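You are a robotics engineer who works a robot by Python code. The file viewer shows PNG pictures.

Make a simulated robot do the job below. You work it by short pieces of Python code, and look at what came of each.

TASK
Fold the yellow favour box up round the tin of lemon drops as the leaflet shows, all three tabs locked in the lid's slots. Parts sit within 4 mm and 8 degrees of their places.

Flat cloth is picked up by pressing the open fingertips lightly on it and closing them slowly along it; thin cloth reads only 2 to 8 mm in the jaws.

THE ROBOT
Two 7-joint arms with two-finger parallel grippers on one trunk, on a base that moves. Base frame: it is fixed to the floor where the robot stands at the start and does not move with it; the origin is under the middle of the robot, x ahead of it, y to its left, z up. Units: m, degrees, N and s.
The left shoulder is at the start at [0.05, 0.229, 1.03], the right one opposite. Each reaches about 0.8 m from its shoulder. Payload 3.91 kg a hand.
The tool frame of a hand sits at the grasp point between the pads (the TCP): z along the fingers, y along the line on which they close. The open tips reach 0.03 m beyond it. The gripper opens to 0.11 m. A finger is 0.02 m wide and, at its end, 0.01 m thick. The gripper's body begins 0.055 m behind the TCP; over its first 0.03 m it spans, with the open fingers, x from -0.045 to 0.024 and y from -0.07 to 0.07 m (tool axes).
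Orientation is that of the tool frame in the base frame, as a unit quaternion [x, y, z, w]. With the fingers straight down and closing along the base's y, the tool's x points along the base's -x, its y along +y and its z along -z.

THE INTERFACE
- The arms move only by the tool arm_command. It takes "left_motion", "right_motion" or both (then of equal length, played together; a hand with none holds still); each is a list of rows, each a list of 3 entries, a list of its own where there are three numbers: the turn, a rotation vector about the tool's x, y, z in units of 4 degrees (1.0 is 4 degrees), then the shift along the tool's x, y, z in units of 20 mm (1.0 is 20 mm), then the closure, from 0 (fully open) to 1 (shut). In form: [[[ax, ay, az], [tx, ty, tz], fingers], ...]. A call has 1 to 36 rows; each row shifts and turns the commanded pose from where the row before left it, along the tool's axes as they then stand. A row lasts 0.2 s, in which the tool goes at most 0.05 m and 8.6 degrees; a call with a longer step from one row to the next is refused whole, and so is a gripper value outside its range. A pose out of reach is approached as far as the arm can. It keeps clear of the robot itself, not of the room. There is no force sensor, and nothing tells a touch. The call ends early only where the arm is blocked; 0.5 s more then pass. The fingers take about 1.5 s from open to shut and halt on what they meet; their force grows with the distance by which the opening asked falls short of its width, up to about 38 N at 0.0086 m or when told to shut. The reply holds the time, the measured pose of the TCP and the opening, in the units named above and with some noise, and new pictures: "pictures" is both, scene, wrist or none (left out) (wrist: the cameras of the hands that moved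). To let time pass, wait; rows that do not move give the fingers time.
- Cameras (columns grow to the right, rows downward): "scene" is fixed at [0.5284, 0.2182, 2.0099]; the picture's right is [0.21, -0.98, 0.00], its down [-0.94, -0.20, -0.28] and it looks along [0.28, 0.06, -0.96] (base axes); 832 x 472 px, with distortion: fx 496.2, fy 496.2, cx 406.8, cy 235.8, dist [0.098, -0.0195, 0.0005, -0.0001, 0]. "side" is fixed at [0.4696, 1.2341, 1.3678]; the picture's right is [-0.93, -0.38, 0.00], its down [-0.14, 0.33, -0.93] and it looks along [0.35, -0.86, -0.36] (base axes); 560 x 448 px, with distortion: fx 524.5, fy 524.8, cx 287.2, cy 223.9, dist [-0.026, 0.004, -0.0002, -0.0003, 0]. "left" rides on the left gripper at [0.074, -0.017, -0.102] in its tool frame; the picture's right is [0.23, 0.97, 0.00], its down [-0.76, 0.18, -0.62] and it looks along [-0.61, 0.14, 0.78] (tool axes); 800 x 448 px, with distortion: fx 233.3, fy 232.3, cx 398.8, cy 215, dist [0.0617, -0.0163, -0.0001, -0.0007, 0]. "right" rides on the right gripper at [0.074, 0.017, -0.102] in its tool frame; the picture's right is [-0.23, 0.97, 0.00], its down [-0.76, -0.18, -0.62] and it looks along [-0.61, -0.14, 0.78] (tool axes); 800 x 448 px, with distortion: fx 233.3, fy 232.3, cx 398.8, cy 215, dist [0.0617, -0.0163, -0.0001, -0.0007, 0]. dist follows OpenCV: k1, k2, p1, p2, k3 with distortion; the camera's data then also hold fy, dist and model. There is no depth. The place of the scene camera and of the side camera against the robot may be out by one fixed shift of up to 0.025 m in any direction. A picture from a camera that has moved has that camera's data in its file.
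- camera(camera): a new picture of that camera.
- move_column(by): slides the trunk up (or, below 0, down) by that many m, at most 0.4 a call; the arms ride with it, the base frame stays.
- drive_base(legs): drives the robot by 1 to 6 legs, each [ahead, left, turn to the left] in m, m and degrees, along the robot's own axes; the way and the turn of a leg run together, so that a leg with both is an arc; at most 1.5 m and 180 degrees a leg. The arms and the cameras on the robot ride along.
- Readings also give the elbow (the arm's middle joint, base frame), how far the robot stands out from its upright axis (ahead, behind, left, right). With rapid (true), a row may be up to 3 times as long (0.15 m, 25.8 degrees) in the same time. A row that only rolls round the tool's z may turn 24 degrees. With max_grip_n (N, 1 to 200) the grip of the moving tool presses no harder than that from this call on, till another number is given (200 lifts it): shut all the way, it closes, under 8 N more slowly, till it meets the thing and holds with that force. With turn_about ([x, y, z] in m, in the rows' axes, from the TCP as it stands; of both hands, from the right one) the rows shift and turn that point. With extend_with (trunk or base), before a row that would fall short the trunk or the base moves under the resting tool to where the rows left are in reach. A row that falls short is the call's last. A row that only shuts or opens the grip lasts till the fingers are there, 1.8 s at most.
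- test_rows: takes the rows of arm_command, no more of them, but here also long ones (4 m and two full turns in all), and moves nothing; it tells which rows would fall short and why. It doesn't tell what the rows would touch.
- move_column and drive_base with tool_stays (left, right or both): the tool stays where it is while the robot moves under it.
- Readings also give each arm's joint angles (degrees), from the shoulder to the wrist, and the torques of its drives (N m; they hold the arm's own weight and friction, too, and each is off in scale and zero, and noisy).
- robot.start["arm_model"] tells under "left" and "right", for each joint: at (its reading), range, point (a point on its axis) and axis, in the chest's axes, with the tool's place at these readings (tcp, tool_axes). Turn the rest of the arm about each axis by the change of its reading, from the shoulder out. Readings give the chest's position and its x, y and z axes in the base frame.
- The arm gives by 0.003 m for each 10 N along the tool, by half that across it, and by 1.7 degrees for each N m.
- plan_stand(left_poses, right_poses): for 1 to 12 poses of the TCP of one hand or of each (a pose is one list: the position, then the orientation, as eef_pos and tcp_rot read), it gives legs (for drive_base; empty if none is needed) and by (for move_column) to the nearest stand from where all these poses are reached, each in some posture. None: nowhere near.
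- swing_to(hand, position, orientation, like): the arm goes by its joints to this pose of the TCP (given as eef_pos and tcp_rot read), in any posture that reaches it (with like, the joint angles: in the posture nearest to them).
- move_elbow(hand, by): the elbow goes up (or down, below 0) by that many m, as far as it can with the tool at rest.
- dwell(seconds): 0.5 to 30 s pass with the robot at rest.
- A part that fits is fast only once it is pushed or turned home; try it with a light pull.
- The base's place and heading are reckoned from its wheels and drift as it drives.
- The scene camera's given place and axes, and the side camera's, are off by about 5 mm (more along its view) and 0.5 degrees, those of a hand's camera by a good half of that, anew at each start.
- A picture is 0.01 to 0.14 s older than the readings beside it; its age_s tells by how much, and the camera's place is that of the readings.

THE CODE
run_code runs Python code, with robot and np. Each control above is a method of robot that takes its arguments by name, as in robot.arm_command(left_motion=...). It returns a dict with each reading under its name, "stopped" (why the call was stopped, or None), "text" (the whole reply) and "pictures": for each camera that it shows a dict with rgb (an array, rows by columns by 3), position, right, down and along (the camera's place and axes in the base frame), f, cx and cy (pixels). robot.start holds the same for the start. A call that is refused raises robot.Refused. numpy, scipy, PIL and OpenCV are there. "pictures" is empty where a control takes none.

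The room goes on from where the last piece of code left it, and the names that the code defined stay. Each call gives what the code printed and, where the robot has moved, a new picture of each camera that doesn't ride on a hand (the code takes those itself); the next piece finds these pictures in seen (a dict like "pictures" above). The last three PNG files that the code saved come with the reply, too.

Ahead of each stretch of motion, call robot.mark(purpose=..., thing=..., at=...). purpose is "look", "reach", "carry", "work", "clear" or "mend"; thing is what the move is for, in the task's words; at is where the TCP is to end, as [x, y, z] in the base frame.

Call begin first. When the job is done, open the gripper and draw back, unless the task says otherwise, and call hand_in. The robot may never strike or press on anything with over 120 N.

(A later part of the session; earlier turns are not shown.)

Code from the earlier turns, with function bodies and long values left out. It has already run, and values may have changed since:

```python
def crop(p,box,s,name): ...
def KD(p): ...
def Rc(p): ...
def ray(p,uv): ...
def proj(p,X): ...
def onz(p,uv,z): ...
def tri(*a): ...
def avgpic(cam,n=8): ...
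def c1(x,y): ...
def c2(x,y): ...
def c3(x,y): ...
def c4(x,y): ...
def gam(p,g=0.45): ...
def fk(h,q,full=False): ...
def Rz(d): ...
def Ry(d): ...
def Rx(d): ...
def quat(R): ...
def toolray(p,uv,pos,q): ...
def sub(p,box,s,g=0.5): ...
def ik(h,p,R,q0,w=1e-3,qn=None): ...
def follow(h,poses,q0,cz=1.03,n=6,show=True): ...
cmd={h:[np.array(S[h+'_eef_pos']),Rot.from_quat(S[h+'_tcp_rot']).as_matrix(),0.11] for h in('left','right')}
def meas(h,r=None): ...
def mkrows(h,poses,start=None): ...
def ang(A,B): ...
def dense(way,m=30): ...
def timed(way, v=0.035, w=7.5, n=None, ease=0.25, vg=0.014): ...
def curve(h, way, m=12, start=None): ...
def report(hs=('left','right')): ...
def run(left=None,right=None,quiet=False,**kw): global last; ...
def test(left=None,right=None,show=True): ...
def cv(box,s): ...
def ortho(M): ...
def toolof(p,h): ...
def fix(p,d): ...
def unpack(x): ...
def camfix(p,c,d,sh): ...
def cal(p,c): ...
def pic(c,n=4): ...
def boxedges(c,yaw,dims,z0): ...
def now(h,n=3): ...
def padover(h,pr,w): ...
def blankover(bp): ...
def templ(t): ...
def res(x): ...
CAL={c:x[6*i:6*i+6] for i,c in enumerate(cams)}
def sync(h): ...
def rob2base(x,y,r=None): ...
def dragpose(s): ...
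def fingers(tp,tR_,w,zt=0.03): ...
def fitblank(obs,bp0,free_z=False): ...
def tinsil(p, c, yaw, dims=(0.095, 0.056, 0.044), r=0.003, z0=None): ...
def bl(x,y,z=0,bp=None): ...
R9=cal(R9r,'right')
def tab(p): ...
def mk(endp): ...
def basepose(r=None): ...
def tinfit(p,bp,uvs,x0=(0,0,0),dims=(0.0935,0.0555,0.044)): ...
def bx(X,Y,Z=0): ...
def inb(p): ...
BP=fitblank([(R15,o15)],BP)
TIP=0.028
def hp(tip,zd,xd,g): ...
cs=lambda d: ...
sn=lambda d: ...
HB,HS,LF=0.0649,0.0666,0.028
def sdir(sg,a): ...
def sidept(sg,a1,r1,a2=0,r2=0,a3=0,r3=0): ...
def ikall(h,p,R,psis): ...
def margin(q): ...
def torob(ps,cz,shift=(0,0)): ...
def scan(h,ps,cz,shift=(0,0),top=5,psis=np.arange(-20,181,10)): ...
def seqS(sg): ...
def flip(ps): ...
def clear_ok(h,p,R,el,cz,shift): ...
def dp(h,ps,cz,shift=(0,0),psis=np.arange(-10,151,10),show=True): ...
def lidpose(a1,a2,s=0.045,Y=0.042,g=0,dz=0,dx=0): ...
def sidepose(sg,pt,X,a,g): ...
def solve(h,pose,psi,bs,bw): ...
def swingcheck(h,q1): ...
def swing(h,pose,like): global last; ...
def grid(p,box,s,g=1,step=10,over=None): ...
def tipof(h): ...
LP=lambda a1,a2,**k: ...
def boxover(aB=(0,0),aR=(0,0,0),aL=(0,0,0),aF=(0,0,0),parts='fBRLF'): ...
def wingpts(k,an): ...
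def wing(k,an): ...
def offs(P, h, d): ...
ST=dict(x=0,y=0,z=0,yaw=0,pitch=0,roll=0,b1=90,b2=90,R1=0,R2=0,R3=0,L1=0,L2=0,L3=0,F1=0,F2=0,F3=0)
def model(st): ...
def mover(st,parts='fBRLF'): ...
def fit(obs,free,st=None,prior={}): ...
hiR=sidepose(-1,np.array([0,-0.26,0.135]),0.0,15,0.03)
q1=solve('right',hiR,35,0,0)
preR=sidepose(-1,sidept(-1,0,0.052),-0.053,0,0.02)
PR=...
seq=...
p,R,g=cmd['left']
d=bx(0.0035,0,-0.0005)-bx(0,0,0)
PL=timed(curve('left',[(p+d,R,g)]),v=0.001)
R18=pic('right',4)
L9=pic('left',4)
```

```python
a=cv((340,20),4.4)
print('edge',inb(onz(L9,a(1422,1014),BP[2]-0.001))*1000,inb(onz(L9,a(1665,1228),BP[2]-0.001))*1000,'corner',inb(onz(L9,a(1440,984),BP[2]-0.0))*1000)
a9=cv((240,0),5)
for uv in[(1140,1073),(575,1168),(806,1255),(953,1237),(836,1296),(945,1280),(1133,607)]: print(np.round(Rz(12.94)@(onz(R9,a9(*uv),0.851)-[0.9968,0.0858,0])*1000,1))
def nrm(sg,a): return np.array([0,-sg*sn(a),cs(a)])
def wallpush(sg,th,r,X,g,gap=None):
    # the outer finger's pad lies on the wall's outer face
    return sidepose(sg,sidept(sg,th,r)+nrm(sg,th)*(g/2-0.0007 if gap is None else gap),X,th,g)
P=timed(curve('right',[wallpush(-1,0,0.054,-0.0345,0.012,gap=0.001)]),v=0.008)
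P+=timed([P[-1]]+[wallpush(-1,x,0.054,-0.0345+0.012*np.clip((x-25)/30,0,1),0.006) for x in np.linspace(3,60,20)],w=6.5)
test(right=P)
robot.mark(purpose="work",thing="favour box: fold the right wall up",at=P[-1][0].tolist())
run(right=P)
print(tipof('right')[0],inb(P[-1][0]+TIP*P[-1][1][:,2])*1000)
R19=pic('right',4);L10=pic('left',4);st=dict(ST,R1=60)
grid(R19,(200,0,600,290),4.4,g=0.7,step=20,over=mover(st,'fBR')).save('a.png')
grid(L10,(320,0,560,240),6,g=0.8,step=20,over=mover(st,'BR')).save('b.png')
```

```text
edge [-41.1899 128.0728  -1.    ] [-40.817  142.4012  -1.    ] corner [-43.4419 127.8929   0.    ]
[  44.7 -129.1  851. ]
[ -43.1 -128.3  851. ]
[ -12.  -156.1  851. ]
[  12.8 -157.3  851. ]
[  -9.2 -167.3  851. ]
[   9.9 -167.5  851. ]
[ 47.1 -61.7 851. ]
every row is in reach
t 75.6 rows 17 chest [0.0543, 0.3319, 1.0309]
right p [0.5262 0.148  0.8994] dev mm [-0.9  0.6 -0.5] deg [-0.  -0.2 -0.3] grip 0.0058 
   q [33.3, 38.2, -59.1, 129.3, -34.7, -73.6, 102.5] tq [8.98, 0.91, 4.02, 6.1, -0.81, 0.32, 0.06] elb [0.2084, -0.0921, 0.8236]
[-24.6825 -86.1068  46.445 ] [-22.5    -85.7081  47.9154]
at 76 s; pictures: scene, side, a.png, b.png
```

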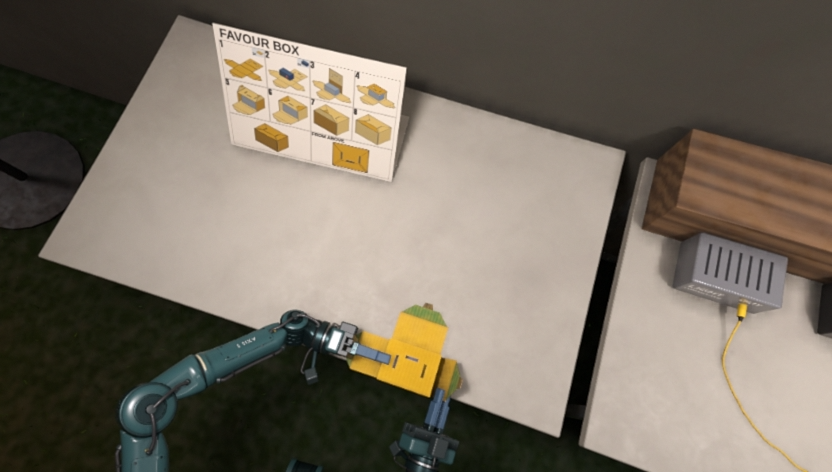

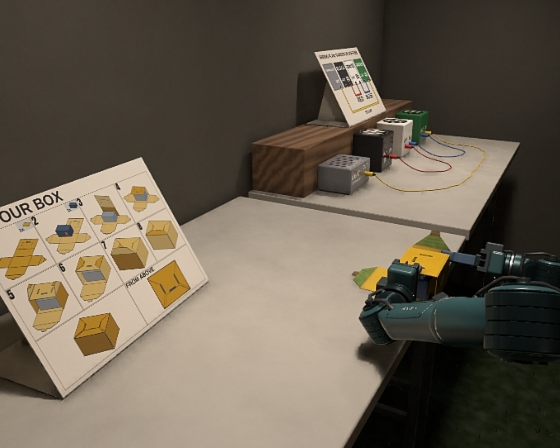

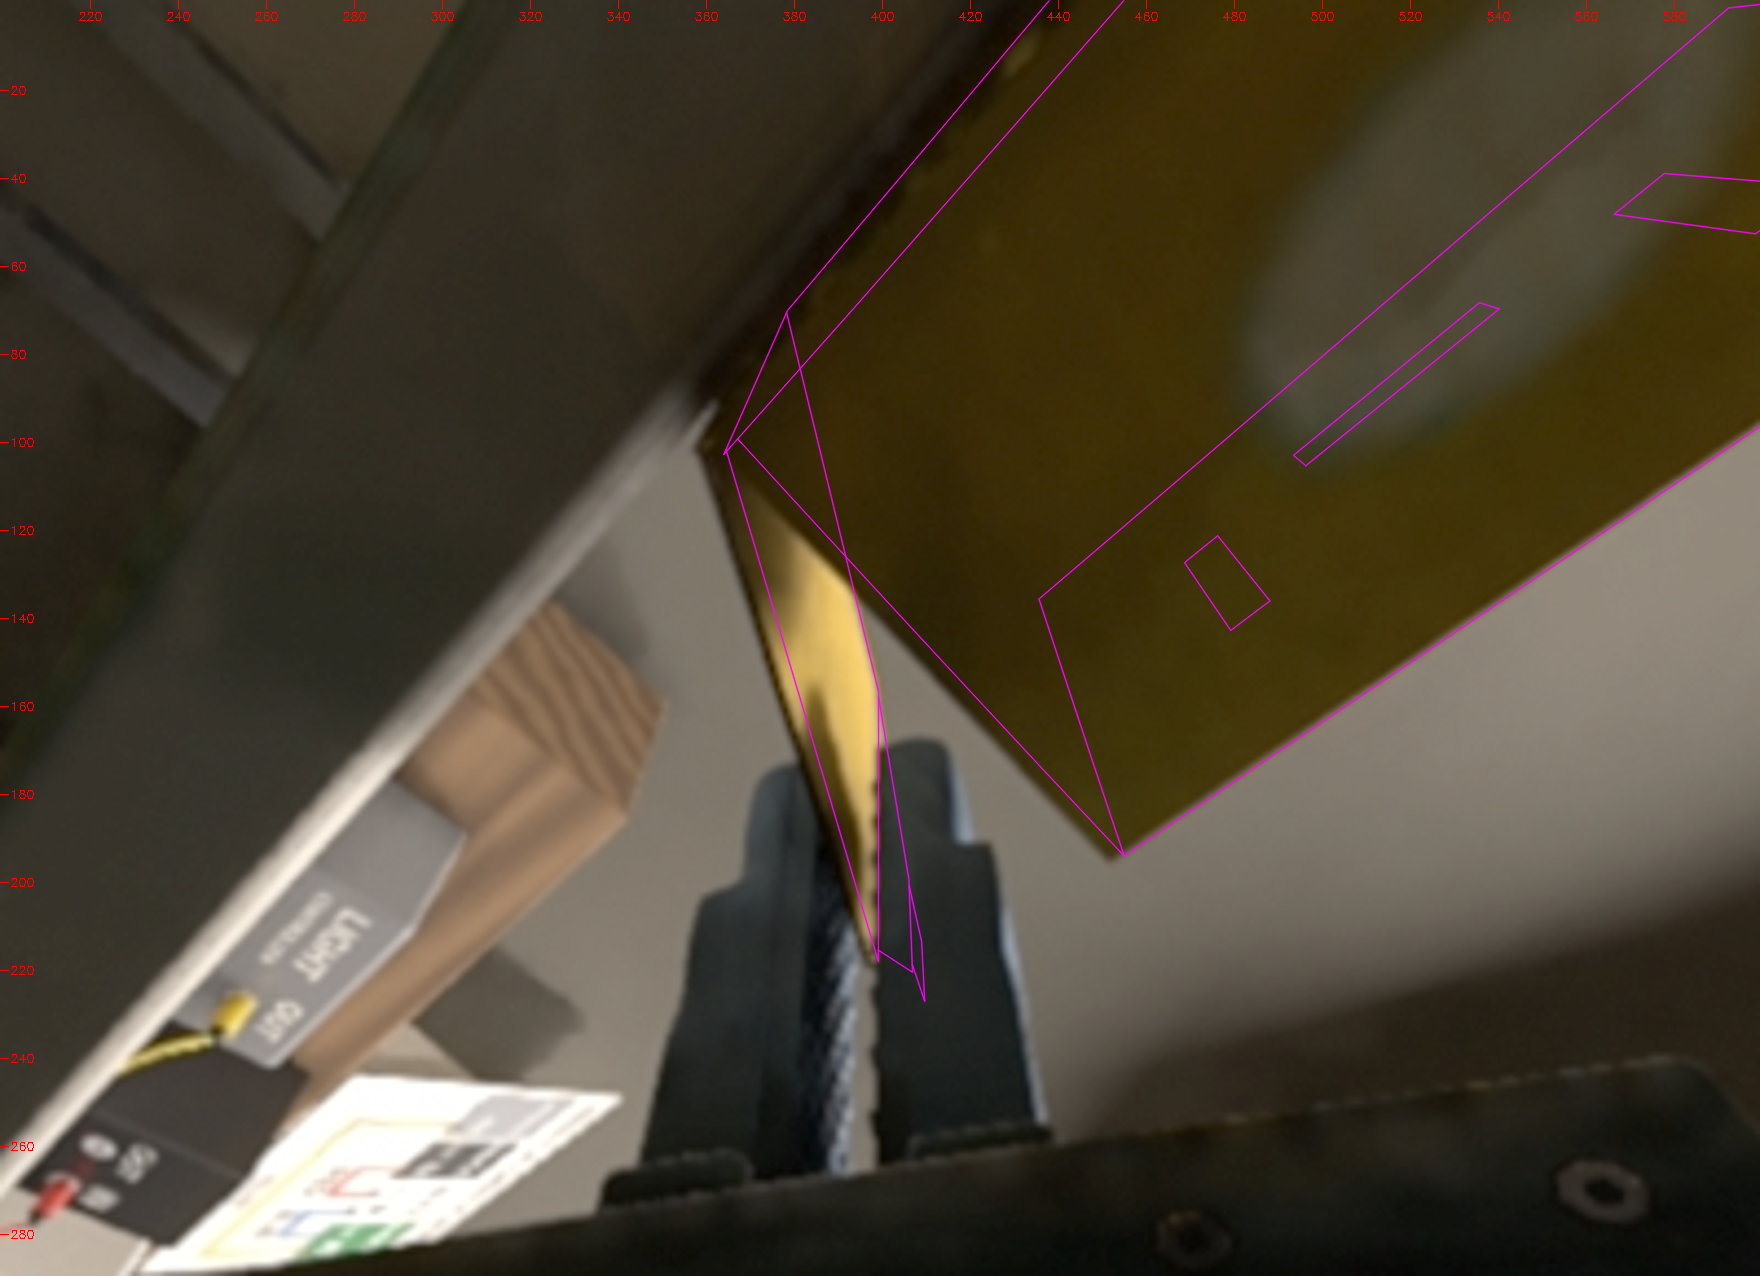

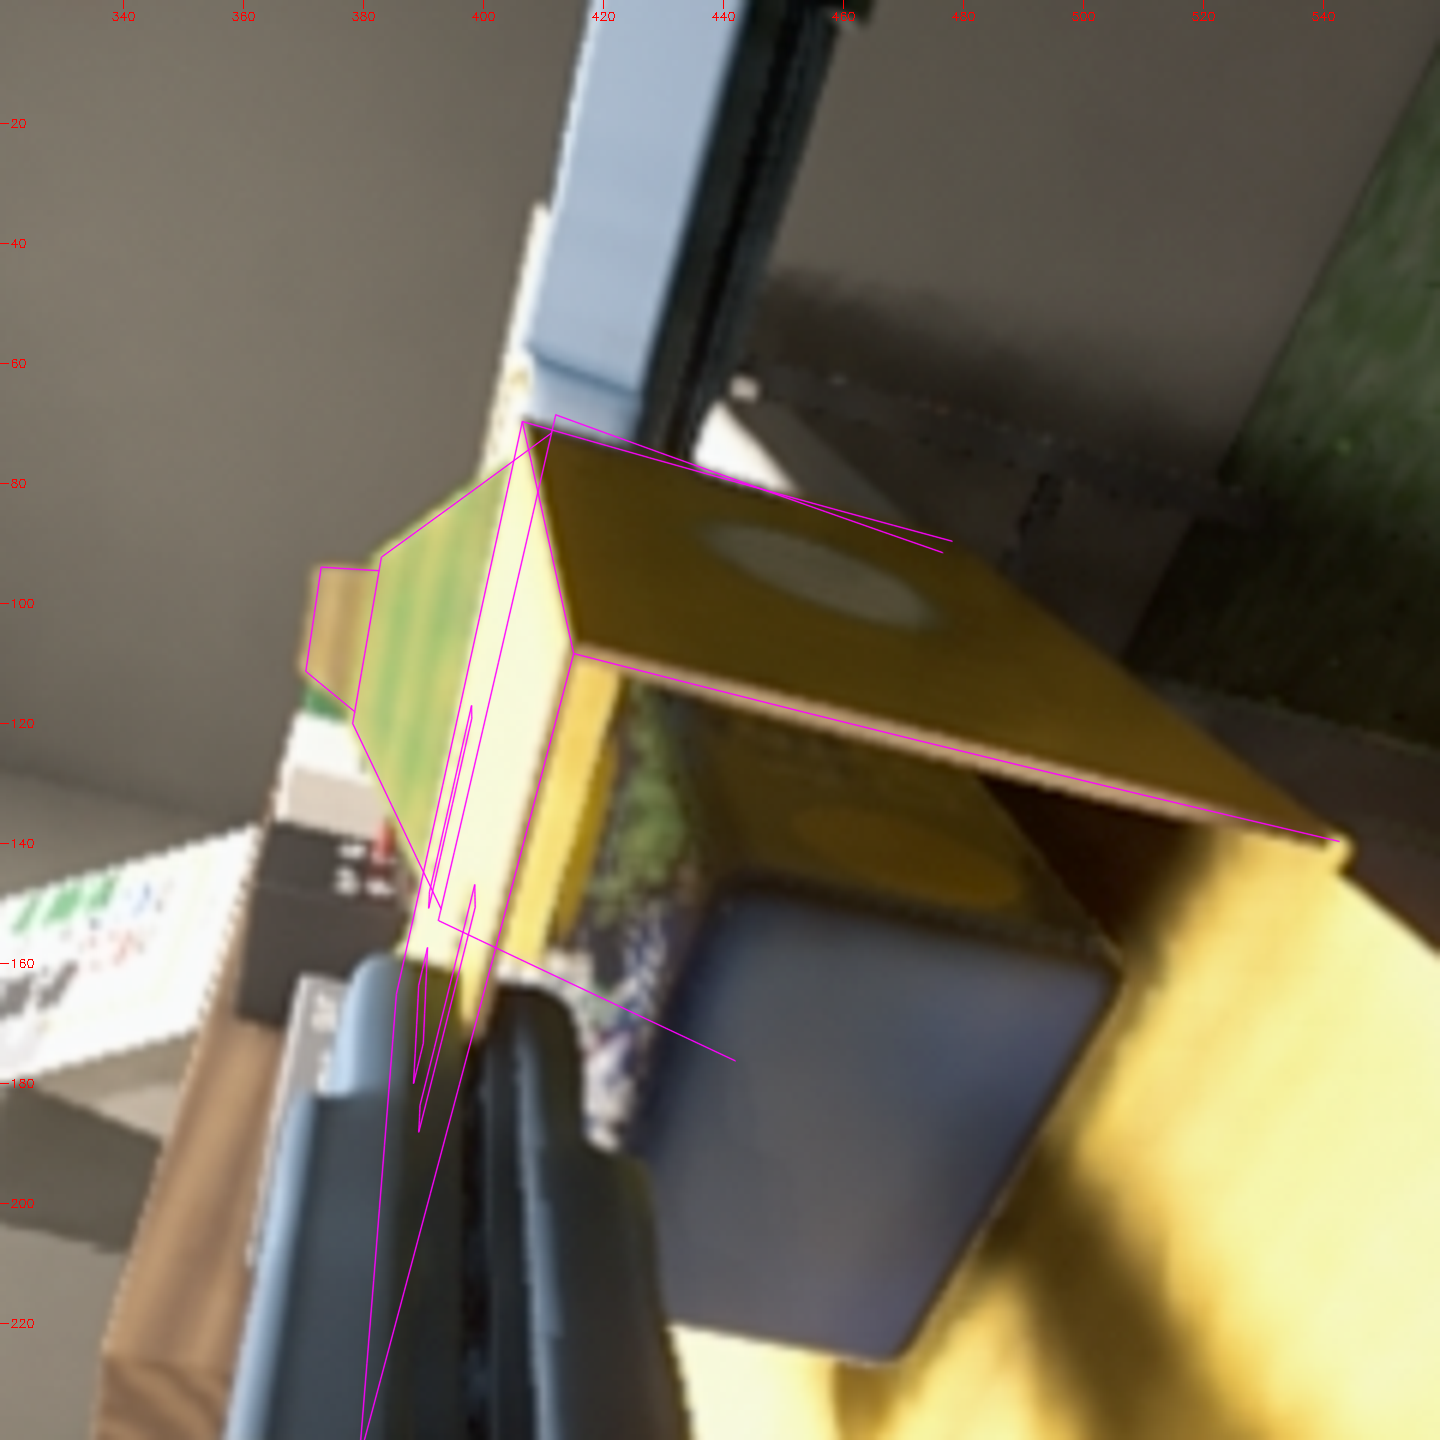

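```python
FL_,TL_=0.0275,0.0115
way=[tuple(cmd['right'])]+[sidepose(-1,sidept(-1,60-10*s,0.054+0.052*s)+nrm(-1,60)*0.002*(1-s),-0.0225+0.0345*s,60-10*s,0.006+0.034*s) for s in np.linspace(0.1,1,10)]
P=timed(way,v=0.016,vg=0.01)
robot.mark(purpose="reach",thing="favour box: right tab",at=P[-1][0].tolist())
run(right=P)
print(tipof('right')[0],inb(P[-1][0]+TIP*P[-1][1][:,2])*1000)
R20=pic('right',4);L11=pic('left',4);st=dict(ST,R1=50)
grid(R20,(250,0,600,290),4.8,g=0.7,step=20,over=mover(st,'fBR')).save('a.png')
grid(L11,(340,40,460,170),9,g=0.8,step=20,over=mover(st,'BR')).save('b.png')
```

```text
t 77.8 rows 7 chest [0.052, 0.332, 1.0297]
right p [0.5556 0.1006 0.9328] dev mm [-1.3 -0.3 -0.4] deg [-0.2  0.1 -0.1] grip 0.0401 
   q [36.2, 43.8, -50.3, 127.7, -23.0, -66.8, 109.6] tq [9.64, 3.35, 4.34, 5.0, -0.76, 0.37, 0.01] elb [0.2062, -0.1185, 0.8475]
[   9.8713 -130.0081   79.1441] [  12.     -128.8355   81.2007]
at 78 s; pictures: scene, side, a.png, b.png
```

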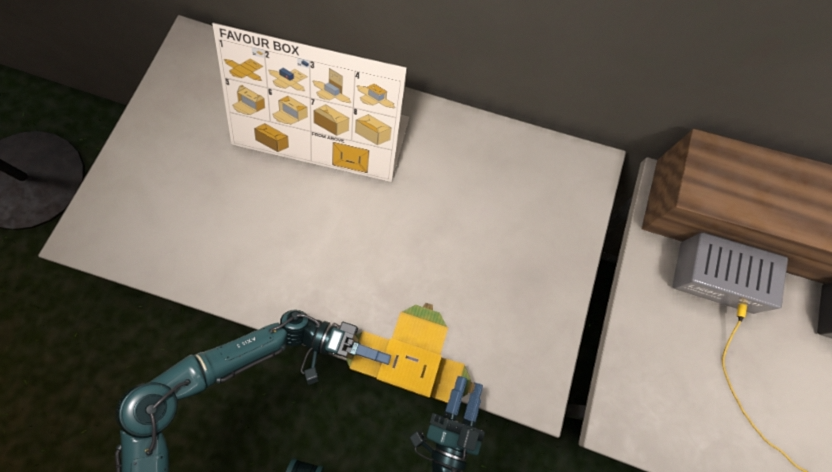

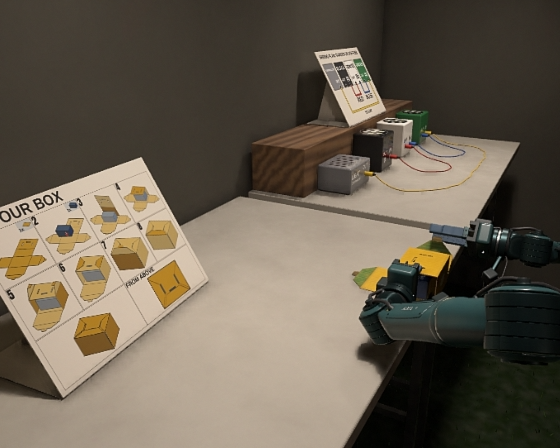

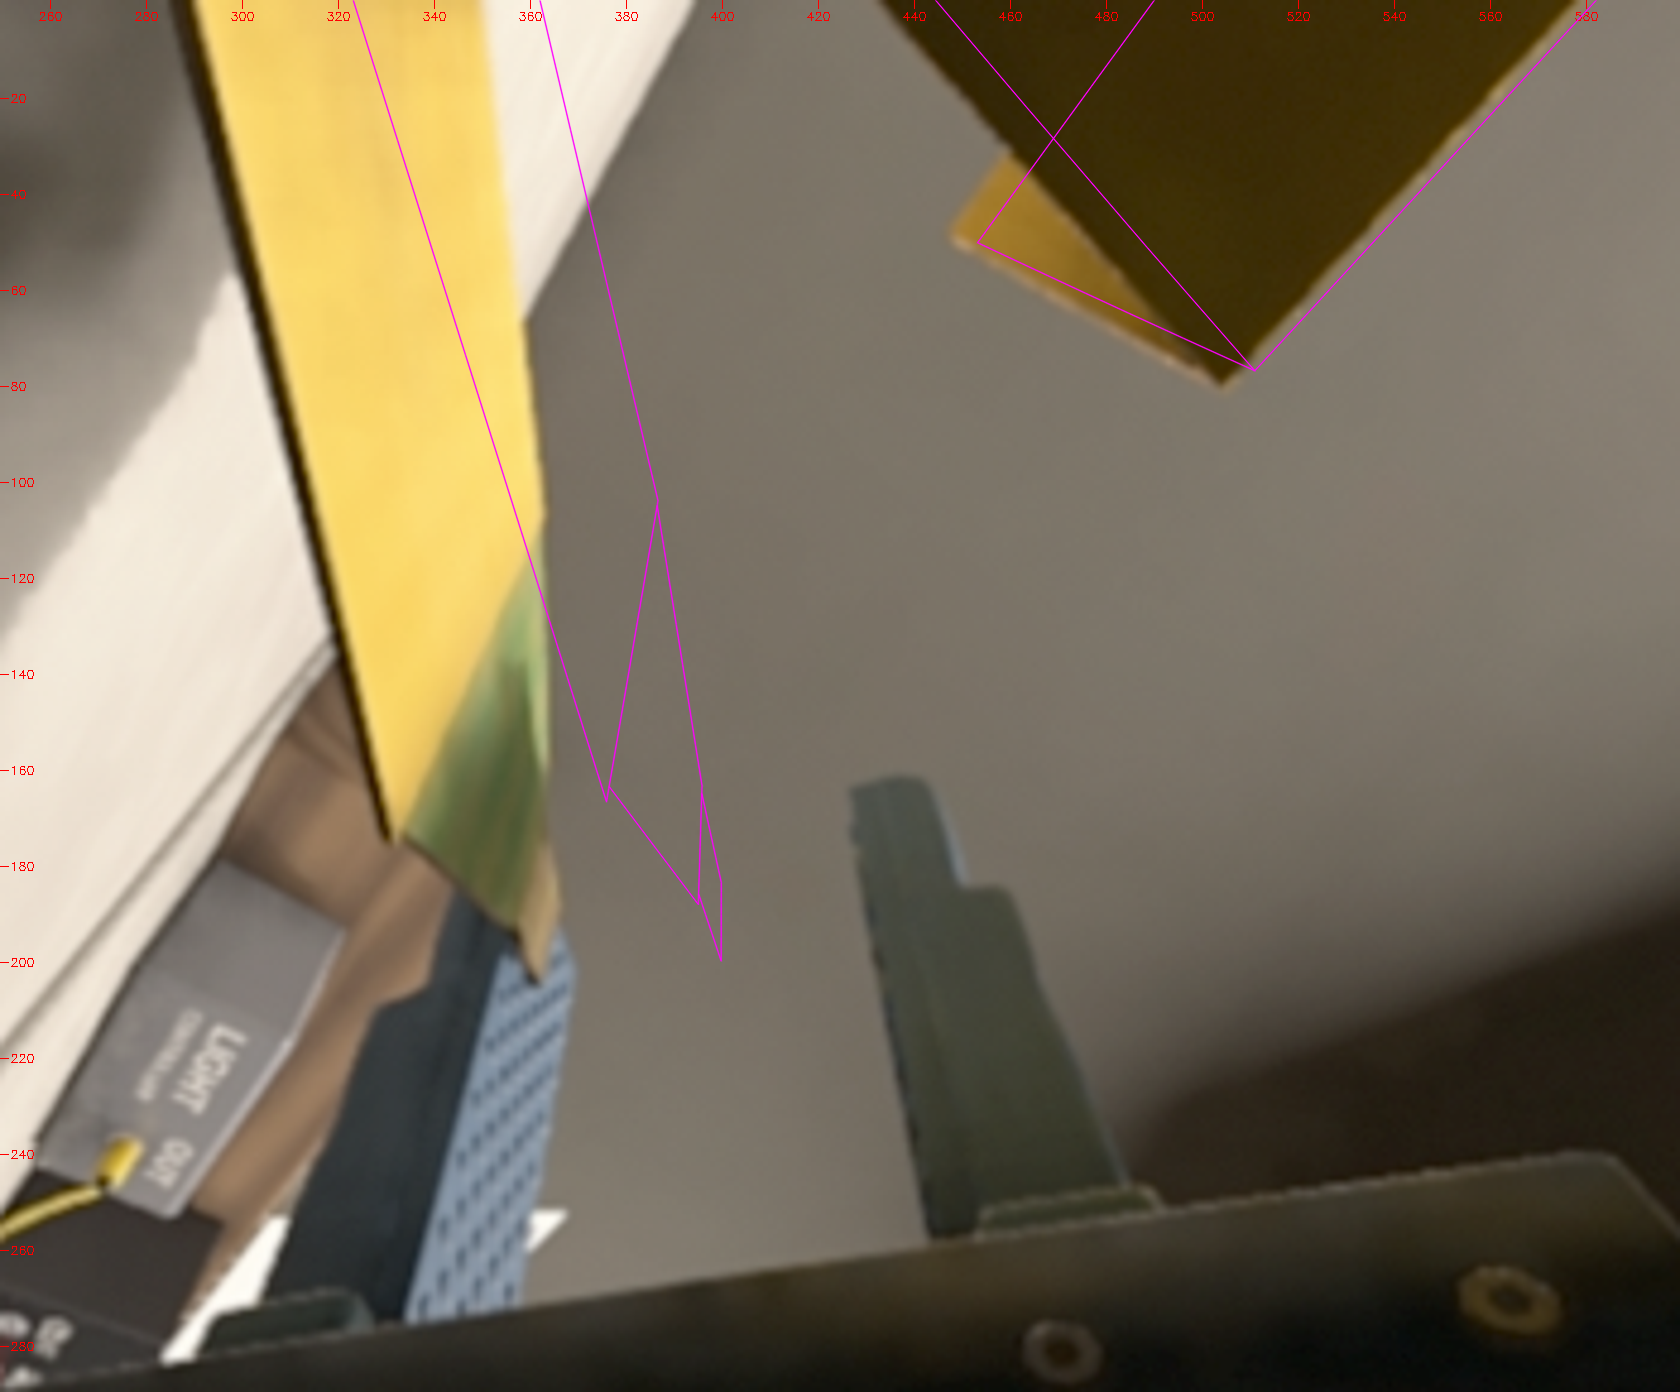

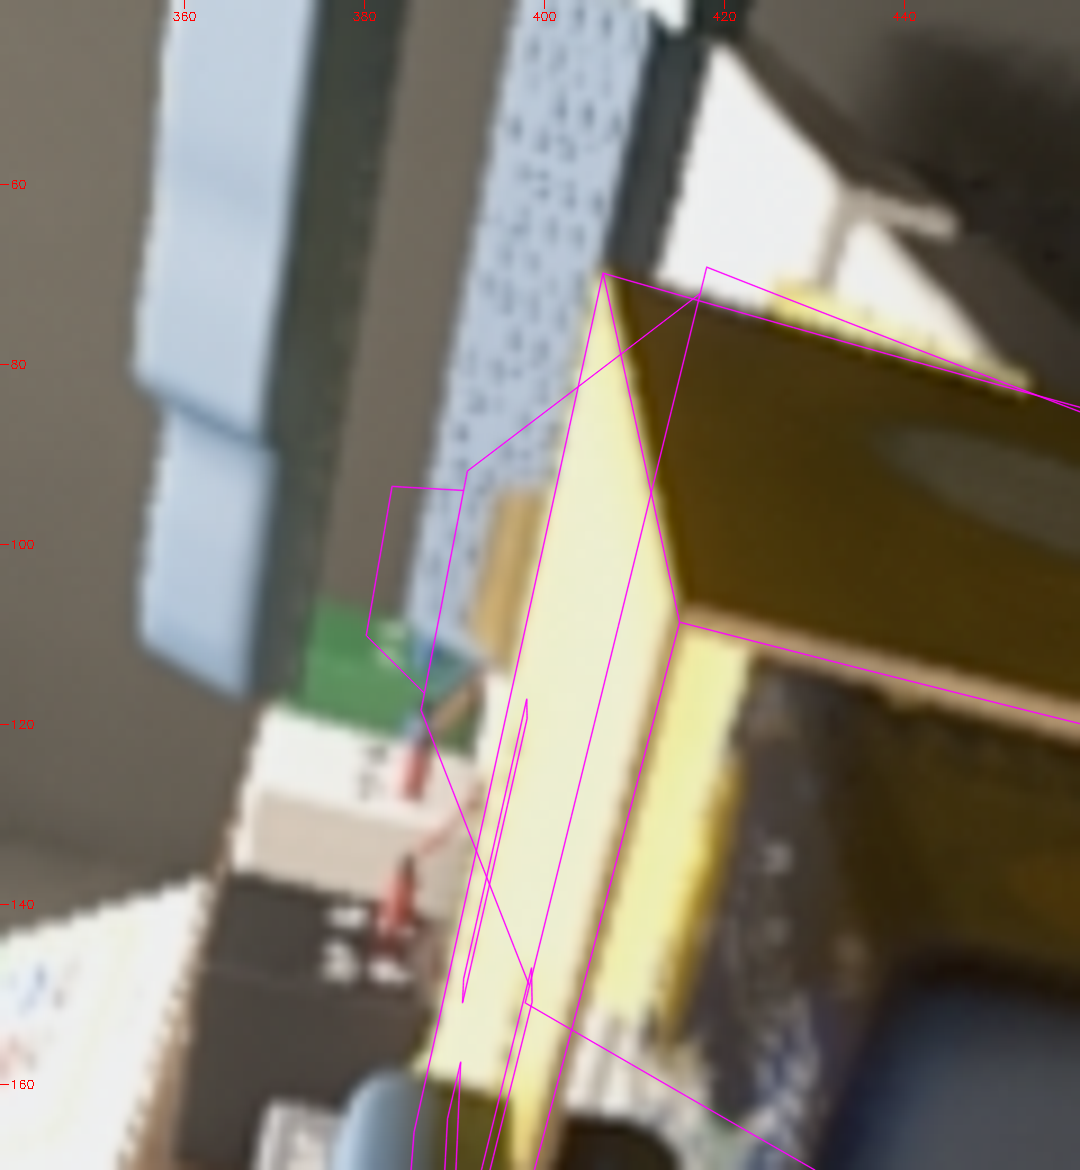

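```python
a=cv((250,0),4.8)
grid(R20,(310,90,400,220),10,g=0.7,step=10).save('a.png')
o20={'Btr':a(1222,385),'Ber':a(951,238),'Rw-':a(392,842),'Rw+':a(545,517),'Rb-':a(518,933),'Rt-':a(537,984),'Rt+':a(559,915)}
s3=fit([(R20,o20)],['x','y','z','R1','R2','R3'],dict(ST,R1=38),prior=dict(x=(0,1.5),R3=(0,8)))
def intool(h,p,X):
    # a point, as seen by this picture, in the frame of the hand that took it
    raw=fix(p,-CAL[h]);tp,tR_=toolof(raw,h);return (np.array(X)-tp)@tR_*1000
D=model(s3)
for k in('Rb-','Rb+','Rt-','Rt+'): print(k,intool('right',R20,D[k]))
grid(R20,(250,0,600,290),4.8,g=0.7,step=20,over=mover(s3,'BR')).save('b.png')
```

```text
rms 0.92 x=-3.5±0.5 y=-1.8±0.1 z=-2.4±0.3 R1=39.6±0.3 R2=0.7±1.0 R3=0.9±2.8
Rb- [ 13.3442 -17.3775   2.3304]
Rb+ [ 13.3324 -17.3173  26.9303]
Rt- [  1.984  -19.1674   5.5293]
Rt+ [  1.9753 -19.1229  23.7293]
at 78 s; pictures: a.png, b.png
```

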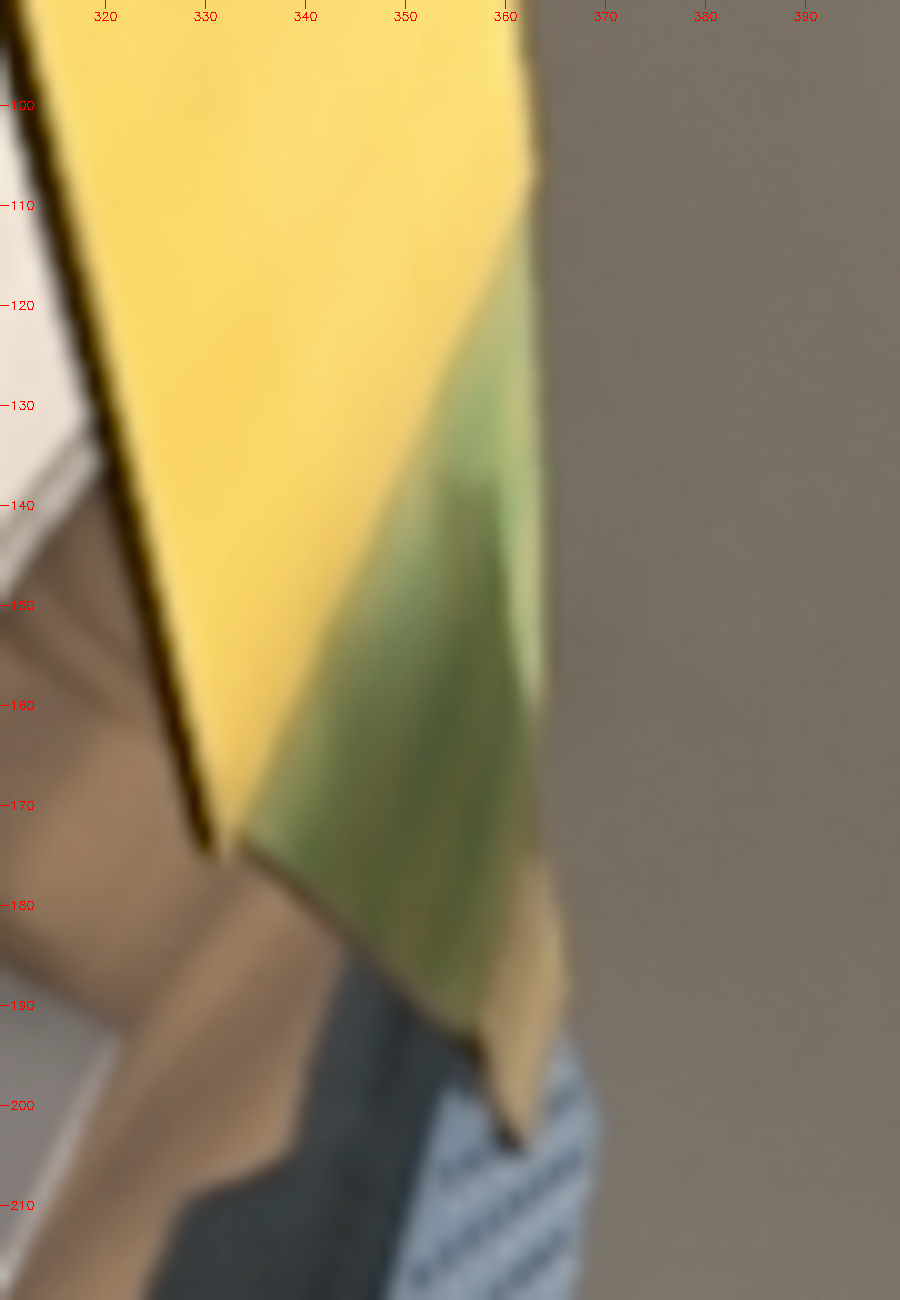

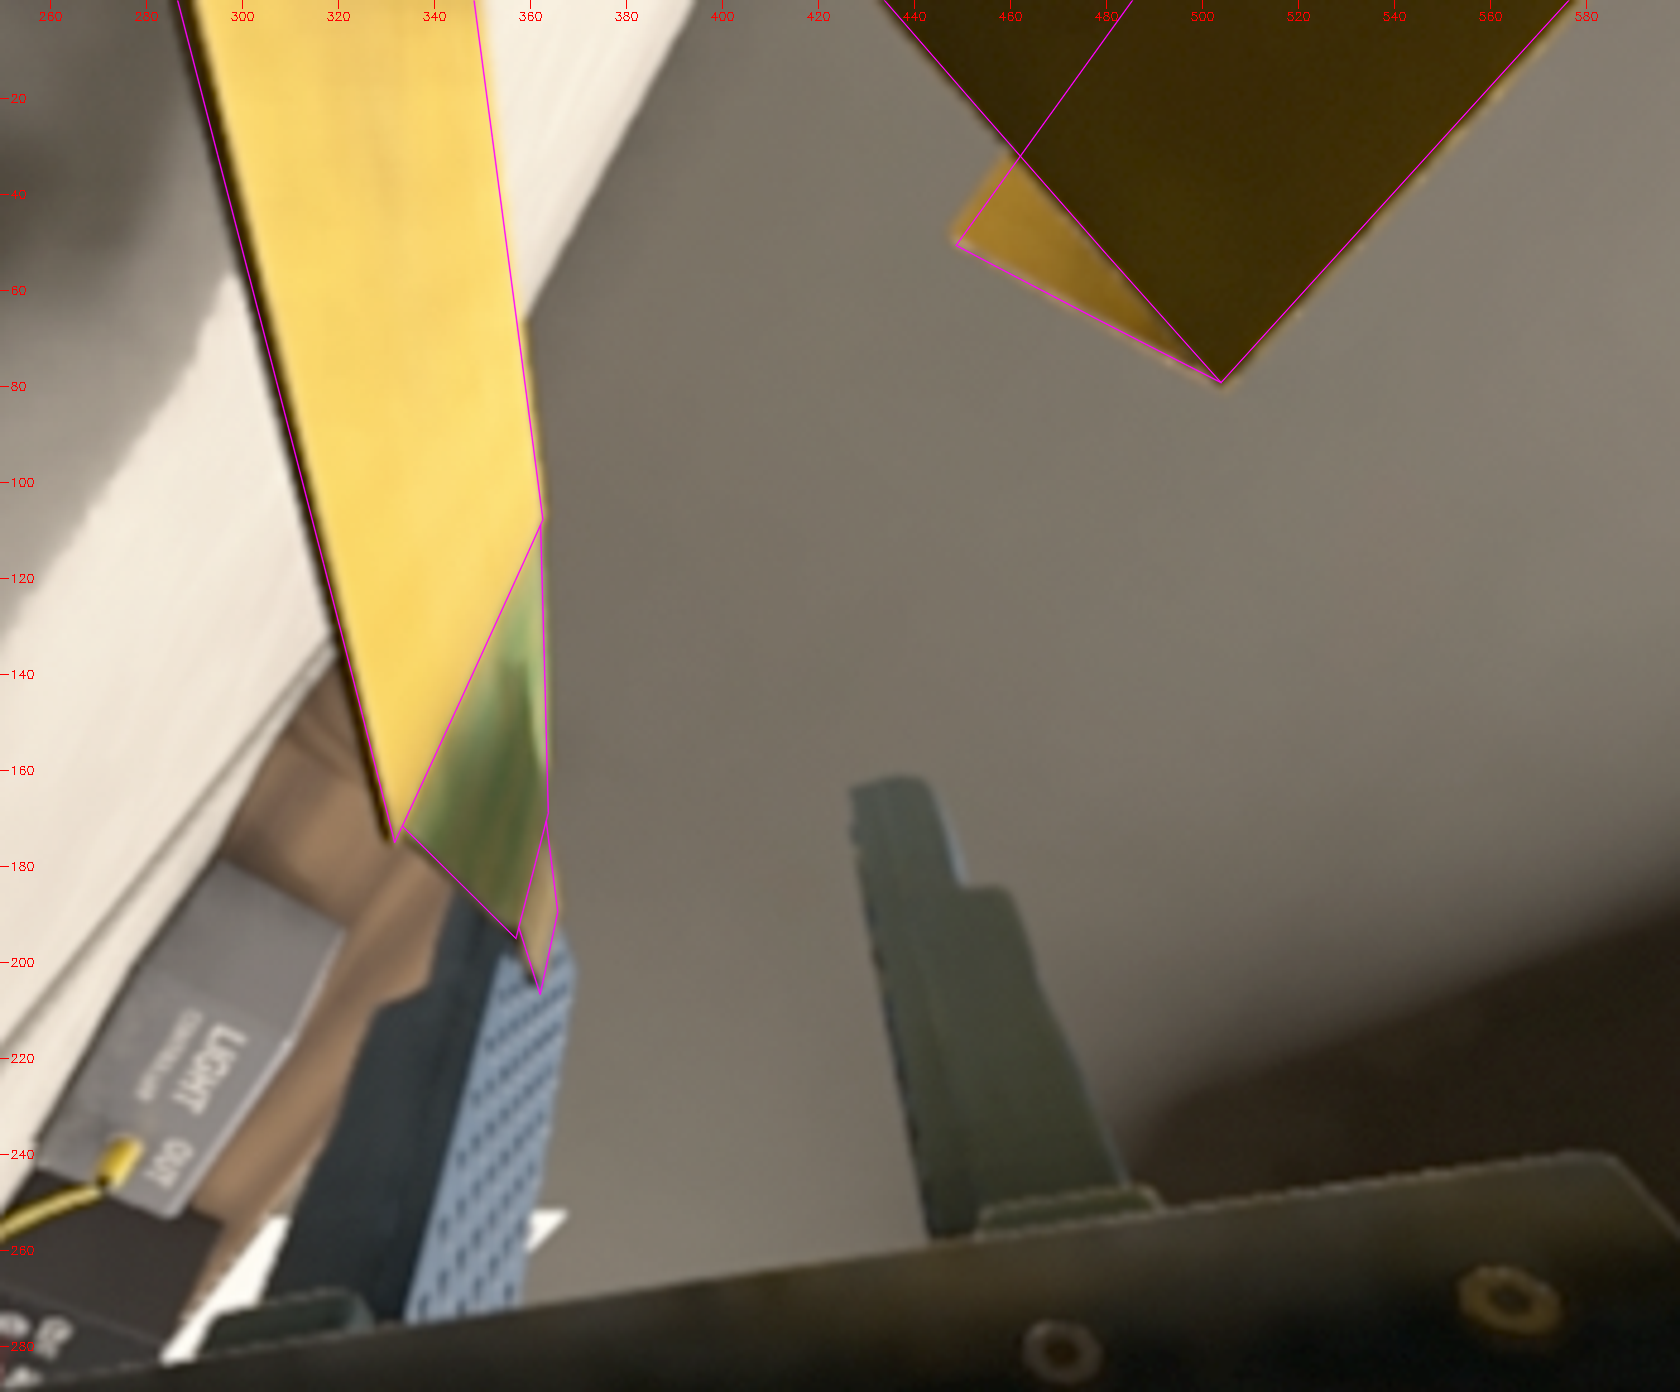

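```python
def tabpose(sg,a1,a2,a3,e=0.0055,X=0.011,g=0): return sidepose(sg,sidept(sg,a1,HS,a2,FL_,a3,e+0.01),X,a1+a2+a3,g)
p0_=tuple(cmd['right'])
P=timed([p0_,tabpose(-1,52,0,0,g=0.02),tabpose(-1,54,0,0,g=0.004)],v=0.006,vg=0.012)+[tabpose(-1,54,0,0,g=0.0)]
robot.mark(purpose="work",thing="favour box: bend the right tab square",at=tabpose(-1,55,40,117)[0].tolist())
run(right=P,max_grip_n=12)
R21=pic('right',4);L12=pic('left',4);st=dict(ST,R1=54)
def fingover(h,p,w):
    raw=fix(p,-CAL[h]);tp,tR_=toolof(raw,h);O=[]
    for sy in(1,-1):
        O.append([tp+tR_@[sx*0.0097,sy*(w/2+0.0002),z] for sx,z in((1,-0.03),(1,0.0266),(-1,0.0266),(-1,-0.03))])
    return O
grid(R21,(330,90,470,260),9,g=0.6,step=10).save('a.png')
grid(L12,(340,40,460,170),9,g=0.8,step=20,over=mover(st,'BR')).save('b.png')
```

```text
t 80.6 rows 6 chest [0.052, 0.332, 1.0297]
right p [0.5555 0.1062 0.9395] dev mm [-0.8  1.5 -1.2] deg [ 0.3 -0.2 -0.3] grip 0.0005 
   q [37.8, 43.0, -51.1, 128.1, -22.6, -68.3, 105.7] tq [9.62, 3.22, 5.08, 4.72, -0.79, 0.35, 0.08] elb [0.2128, -0.118, 0.8496]
at 81 s; pictures: scene, side, a.png, b.png
```

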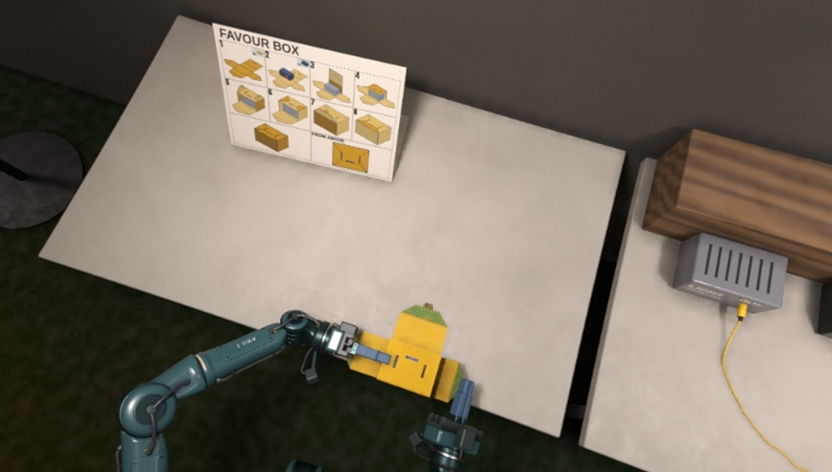

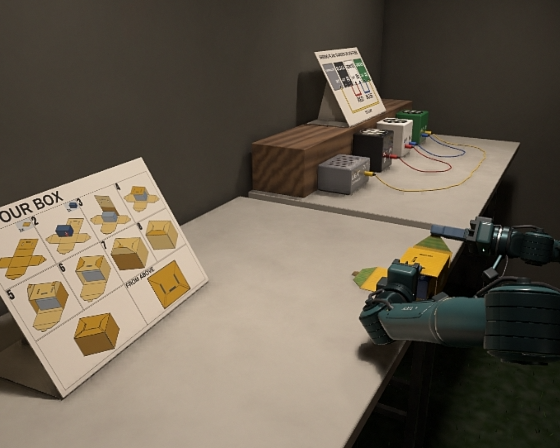

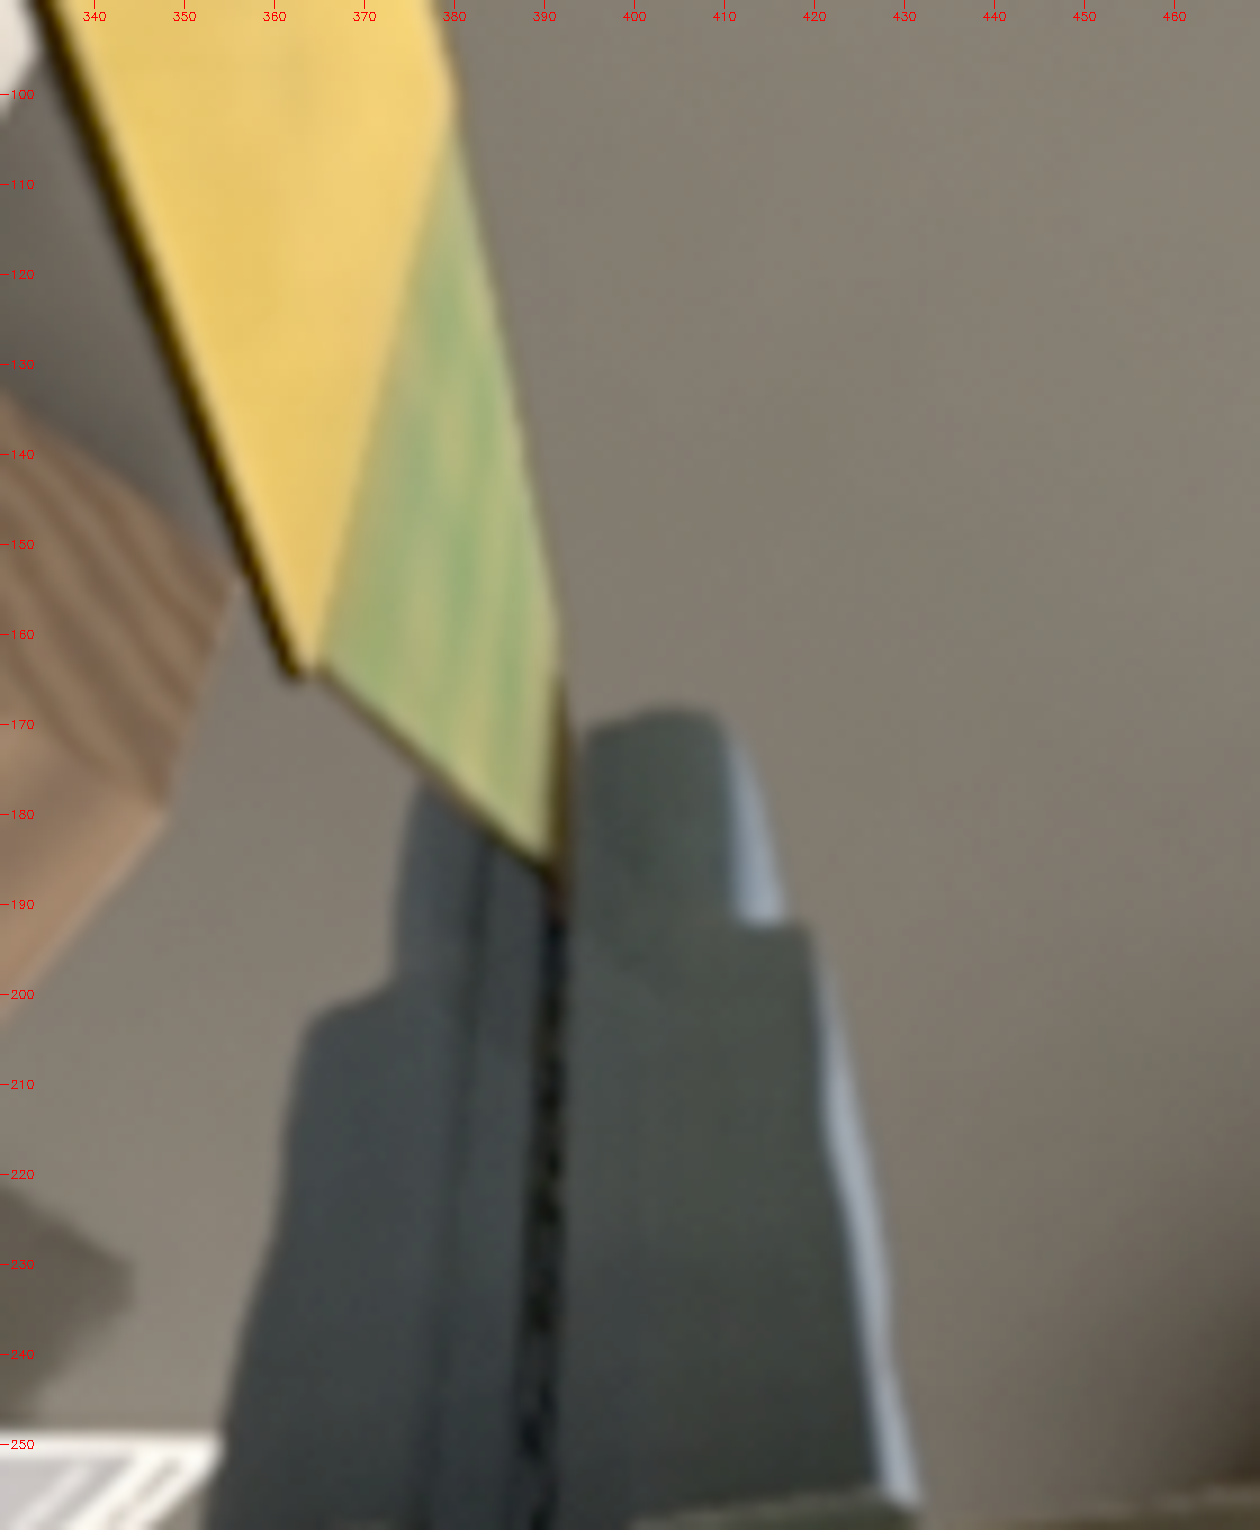

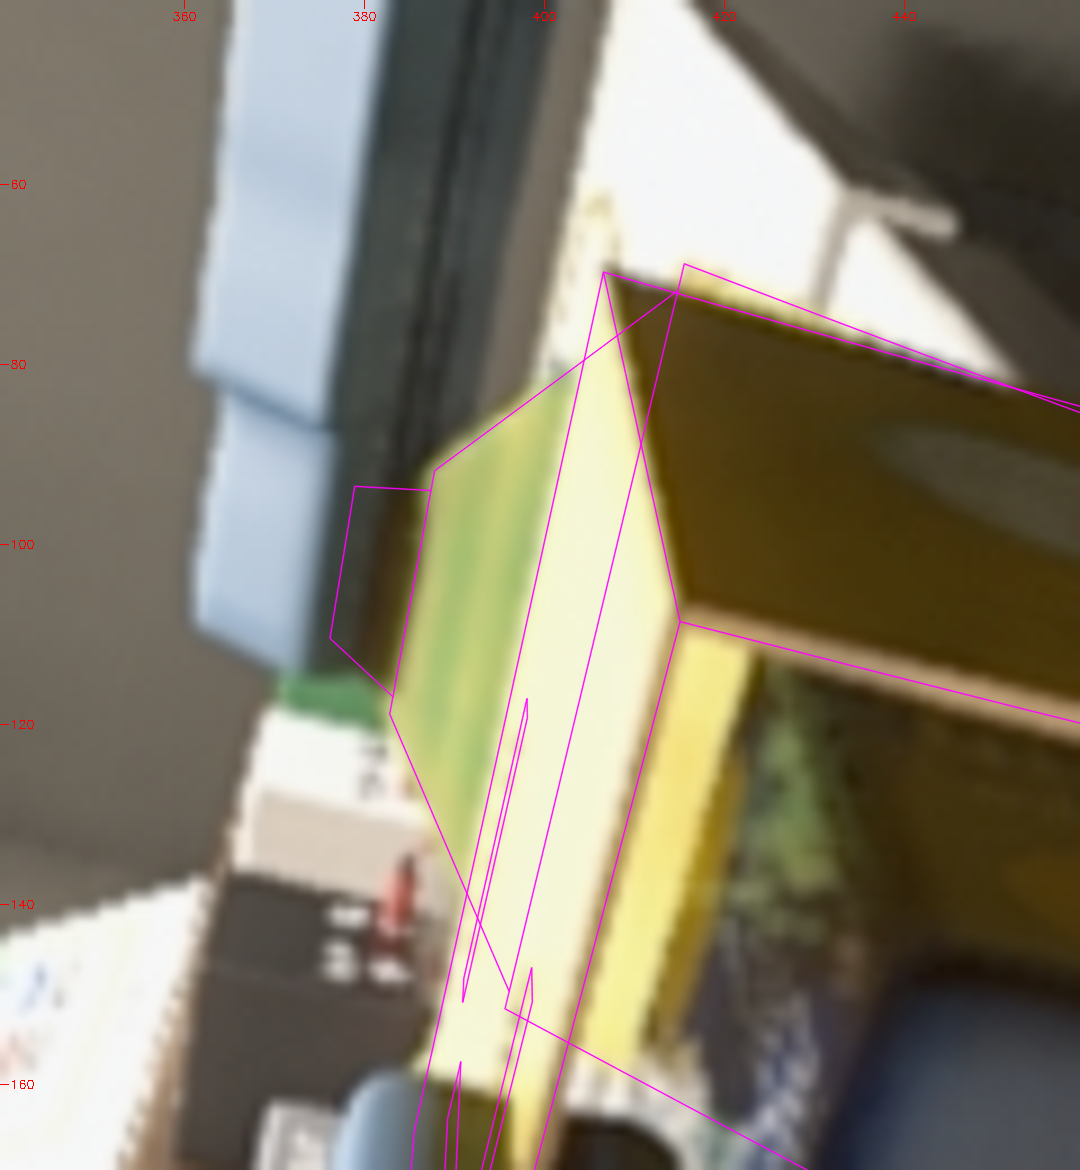

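```python
a=cv((330,90),9)
def bendpath(sg,s,top=117,a2=40,**k): return tabpose(sg,54+2*s,a2*min(1,s*1.4)**0.8,top*s,**k)
P=timed([bendpath(-1,s) for s in np.linspace(0,0.5,25)],w=8)
test(right=P+[bendpath(-1,s) for s in np.linspace(0.55,1,10)])
run(right=P)
R22=pic('right',4);L13=pic('left',4);st=dict(ST,R1=55,R2=40*0.7**0.8,R3=58.5)
grid(R22,(250,60,500,280),6,g=0.6,step=20,over=mover(dict(st,x=-3,y=-1.8,z=-2.4),'BR')).save('a.png')
grid(L13,(340,40,460,170),9,g=0.8,step=20,over=mover(st,'BR')).save('b.png')
```

```text
every row is in reach
t 83.9 rows 14 chest [0.0517, 0.3319, 1.0294]
right p [0.5603 0.14   0.9446] dev mm [ 0.2 -0.9  1.4] deg [-0.1 -0.1  0.3] grip 0.0005 
   q [63.0, 43.9, -78.9, 126.6, -19.5, -79.7, 31.4] tq [9.83, 1.08, 5.16, 3.07, -0.59, 0.08, 0.1] elb [0.2706, -0.1233, 0.9236]
at 84 s; pictures: scene, side, a.png, b.png
```

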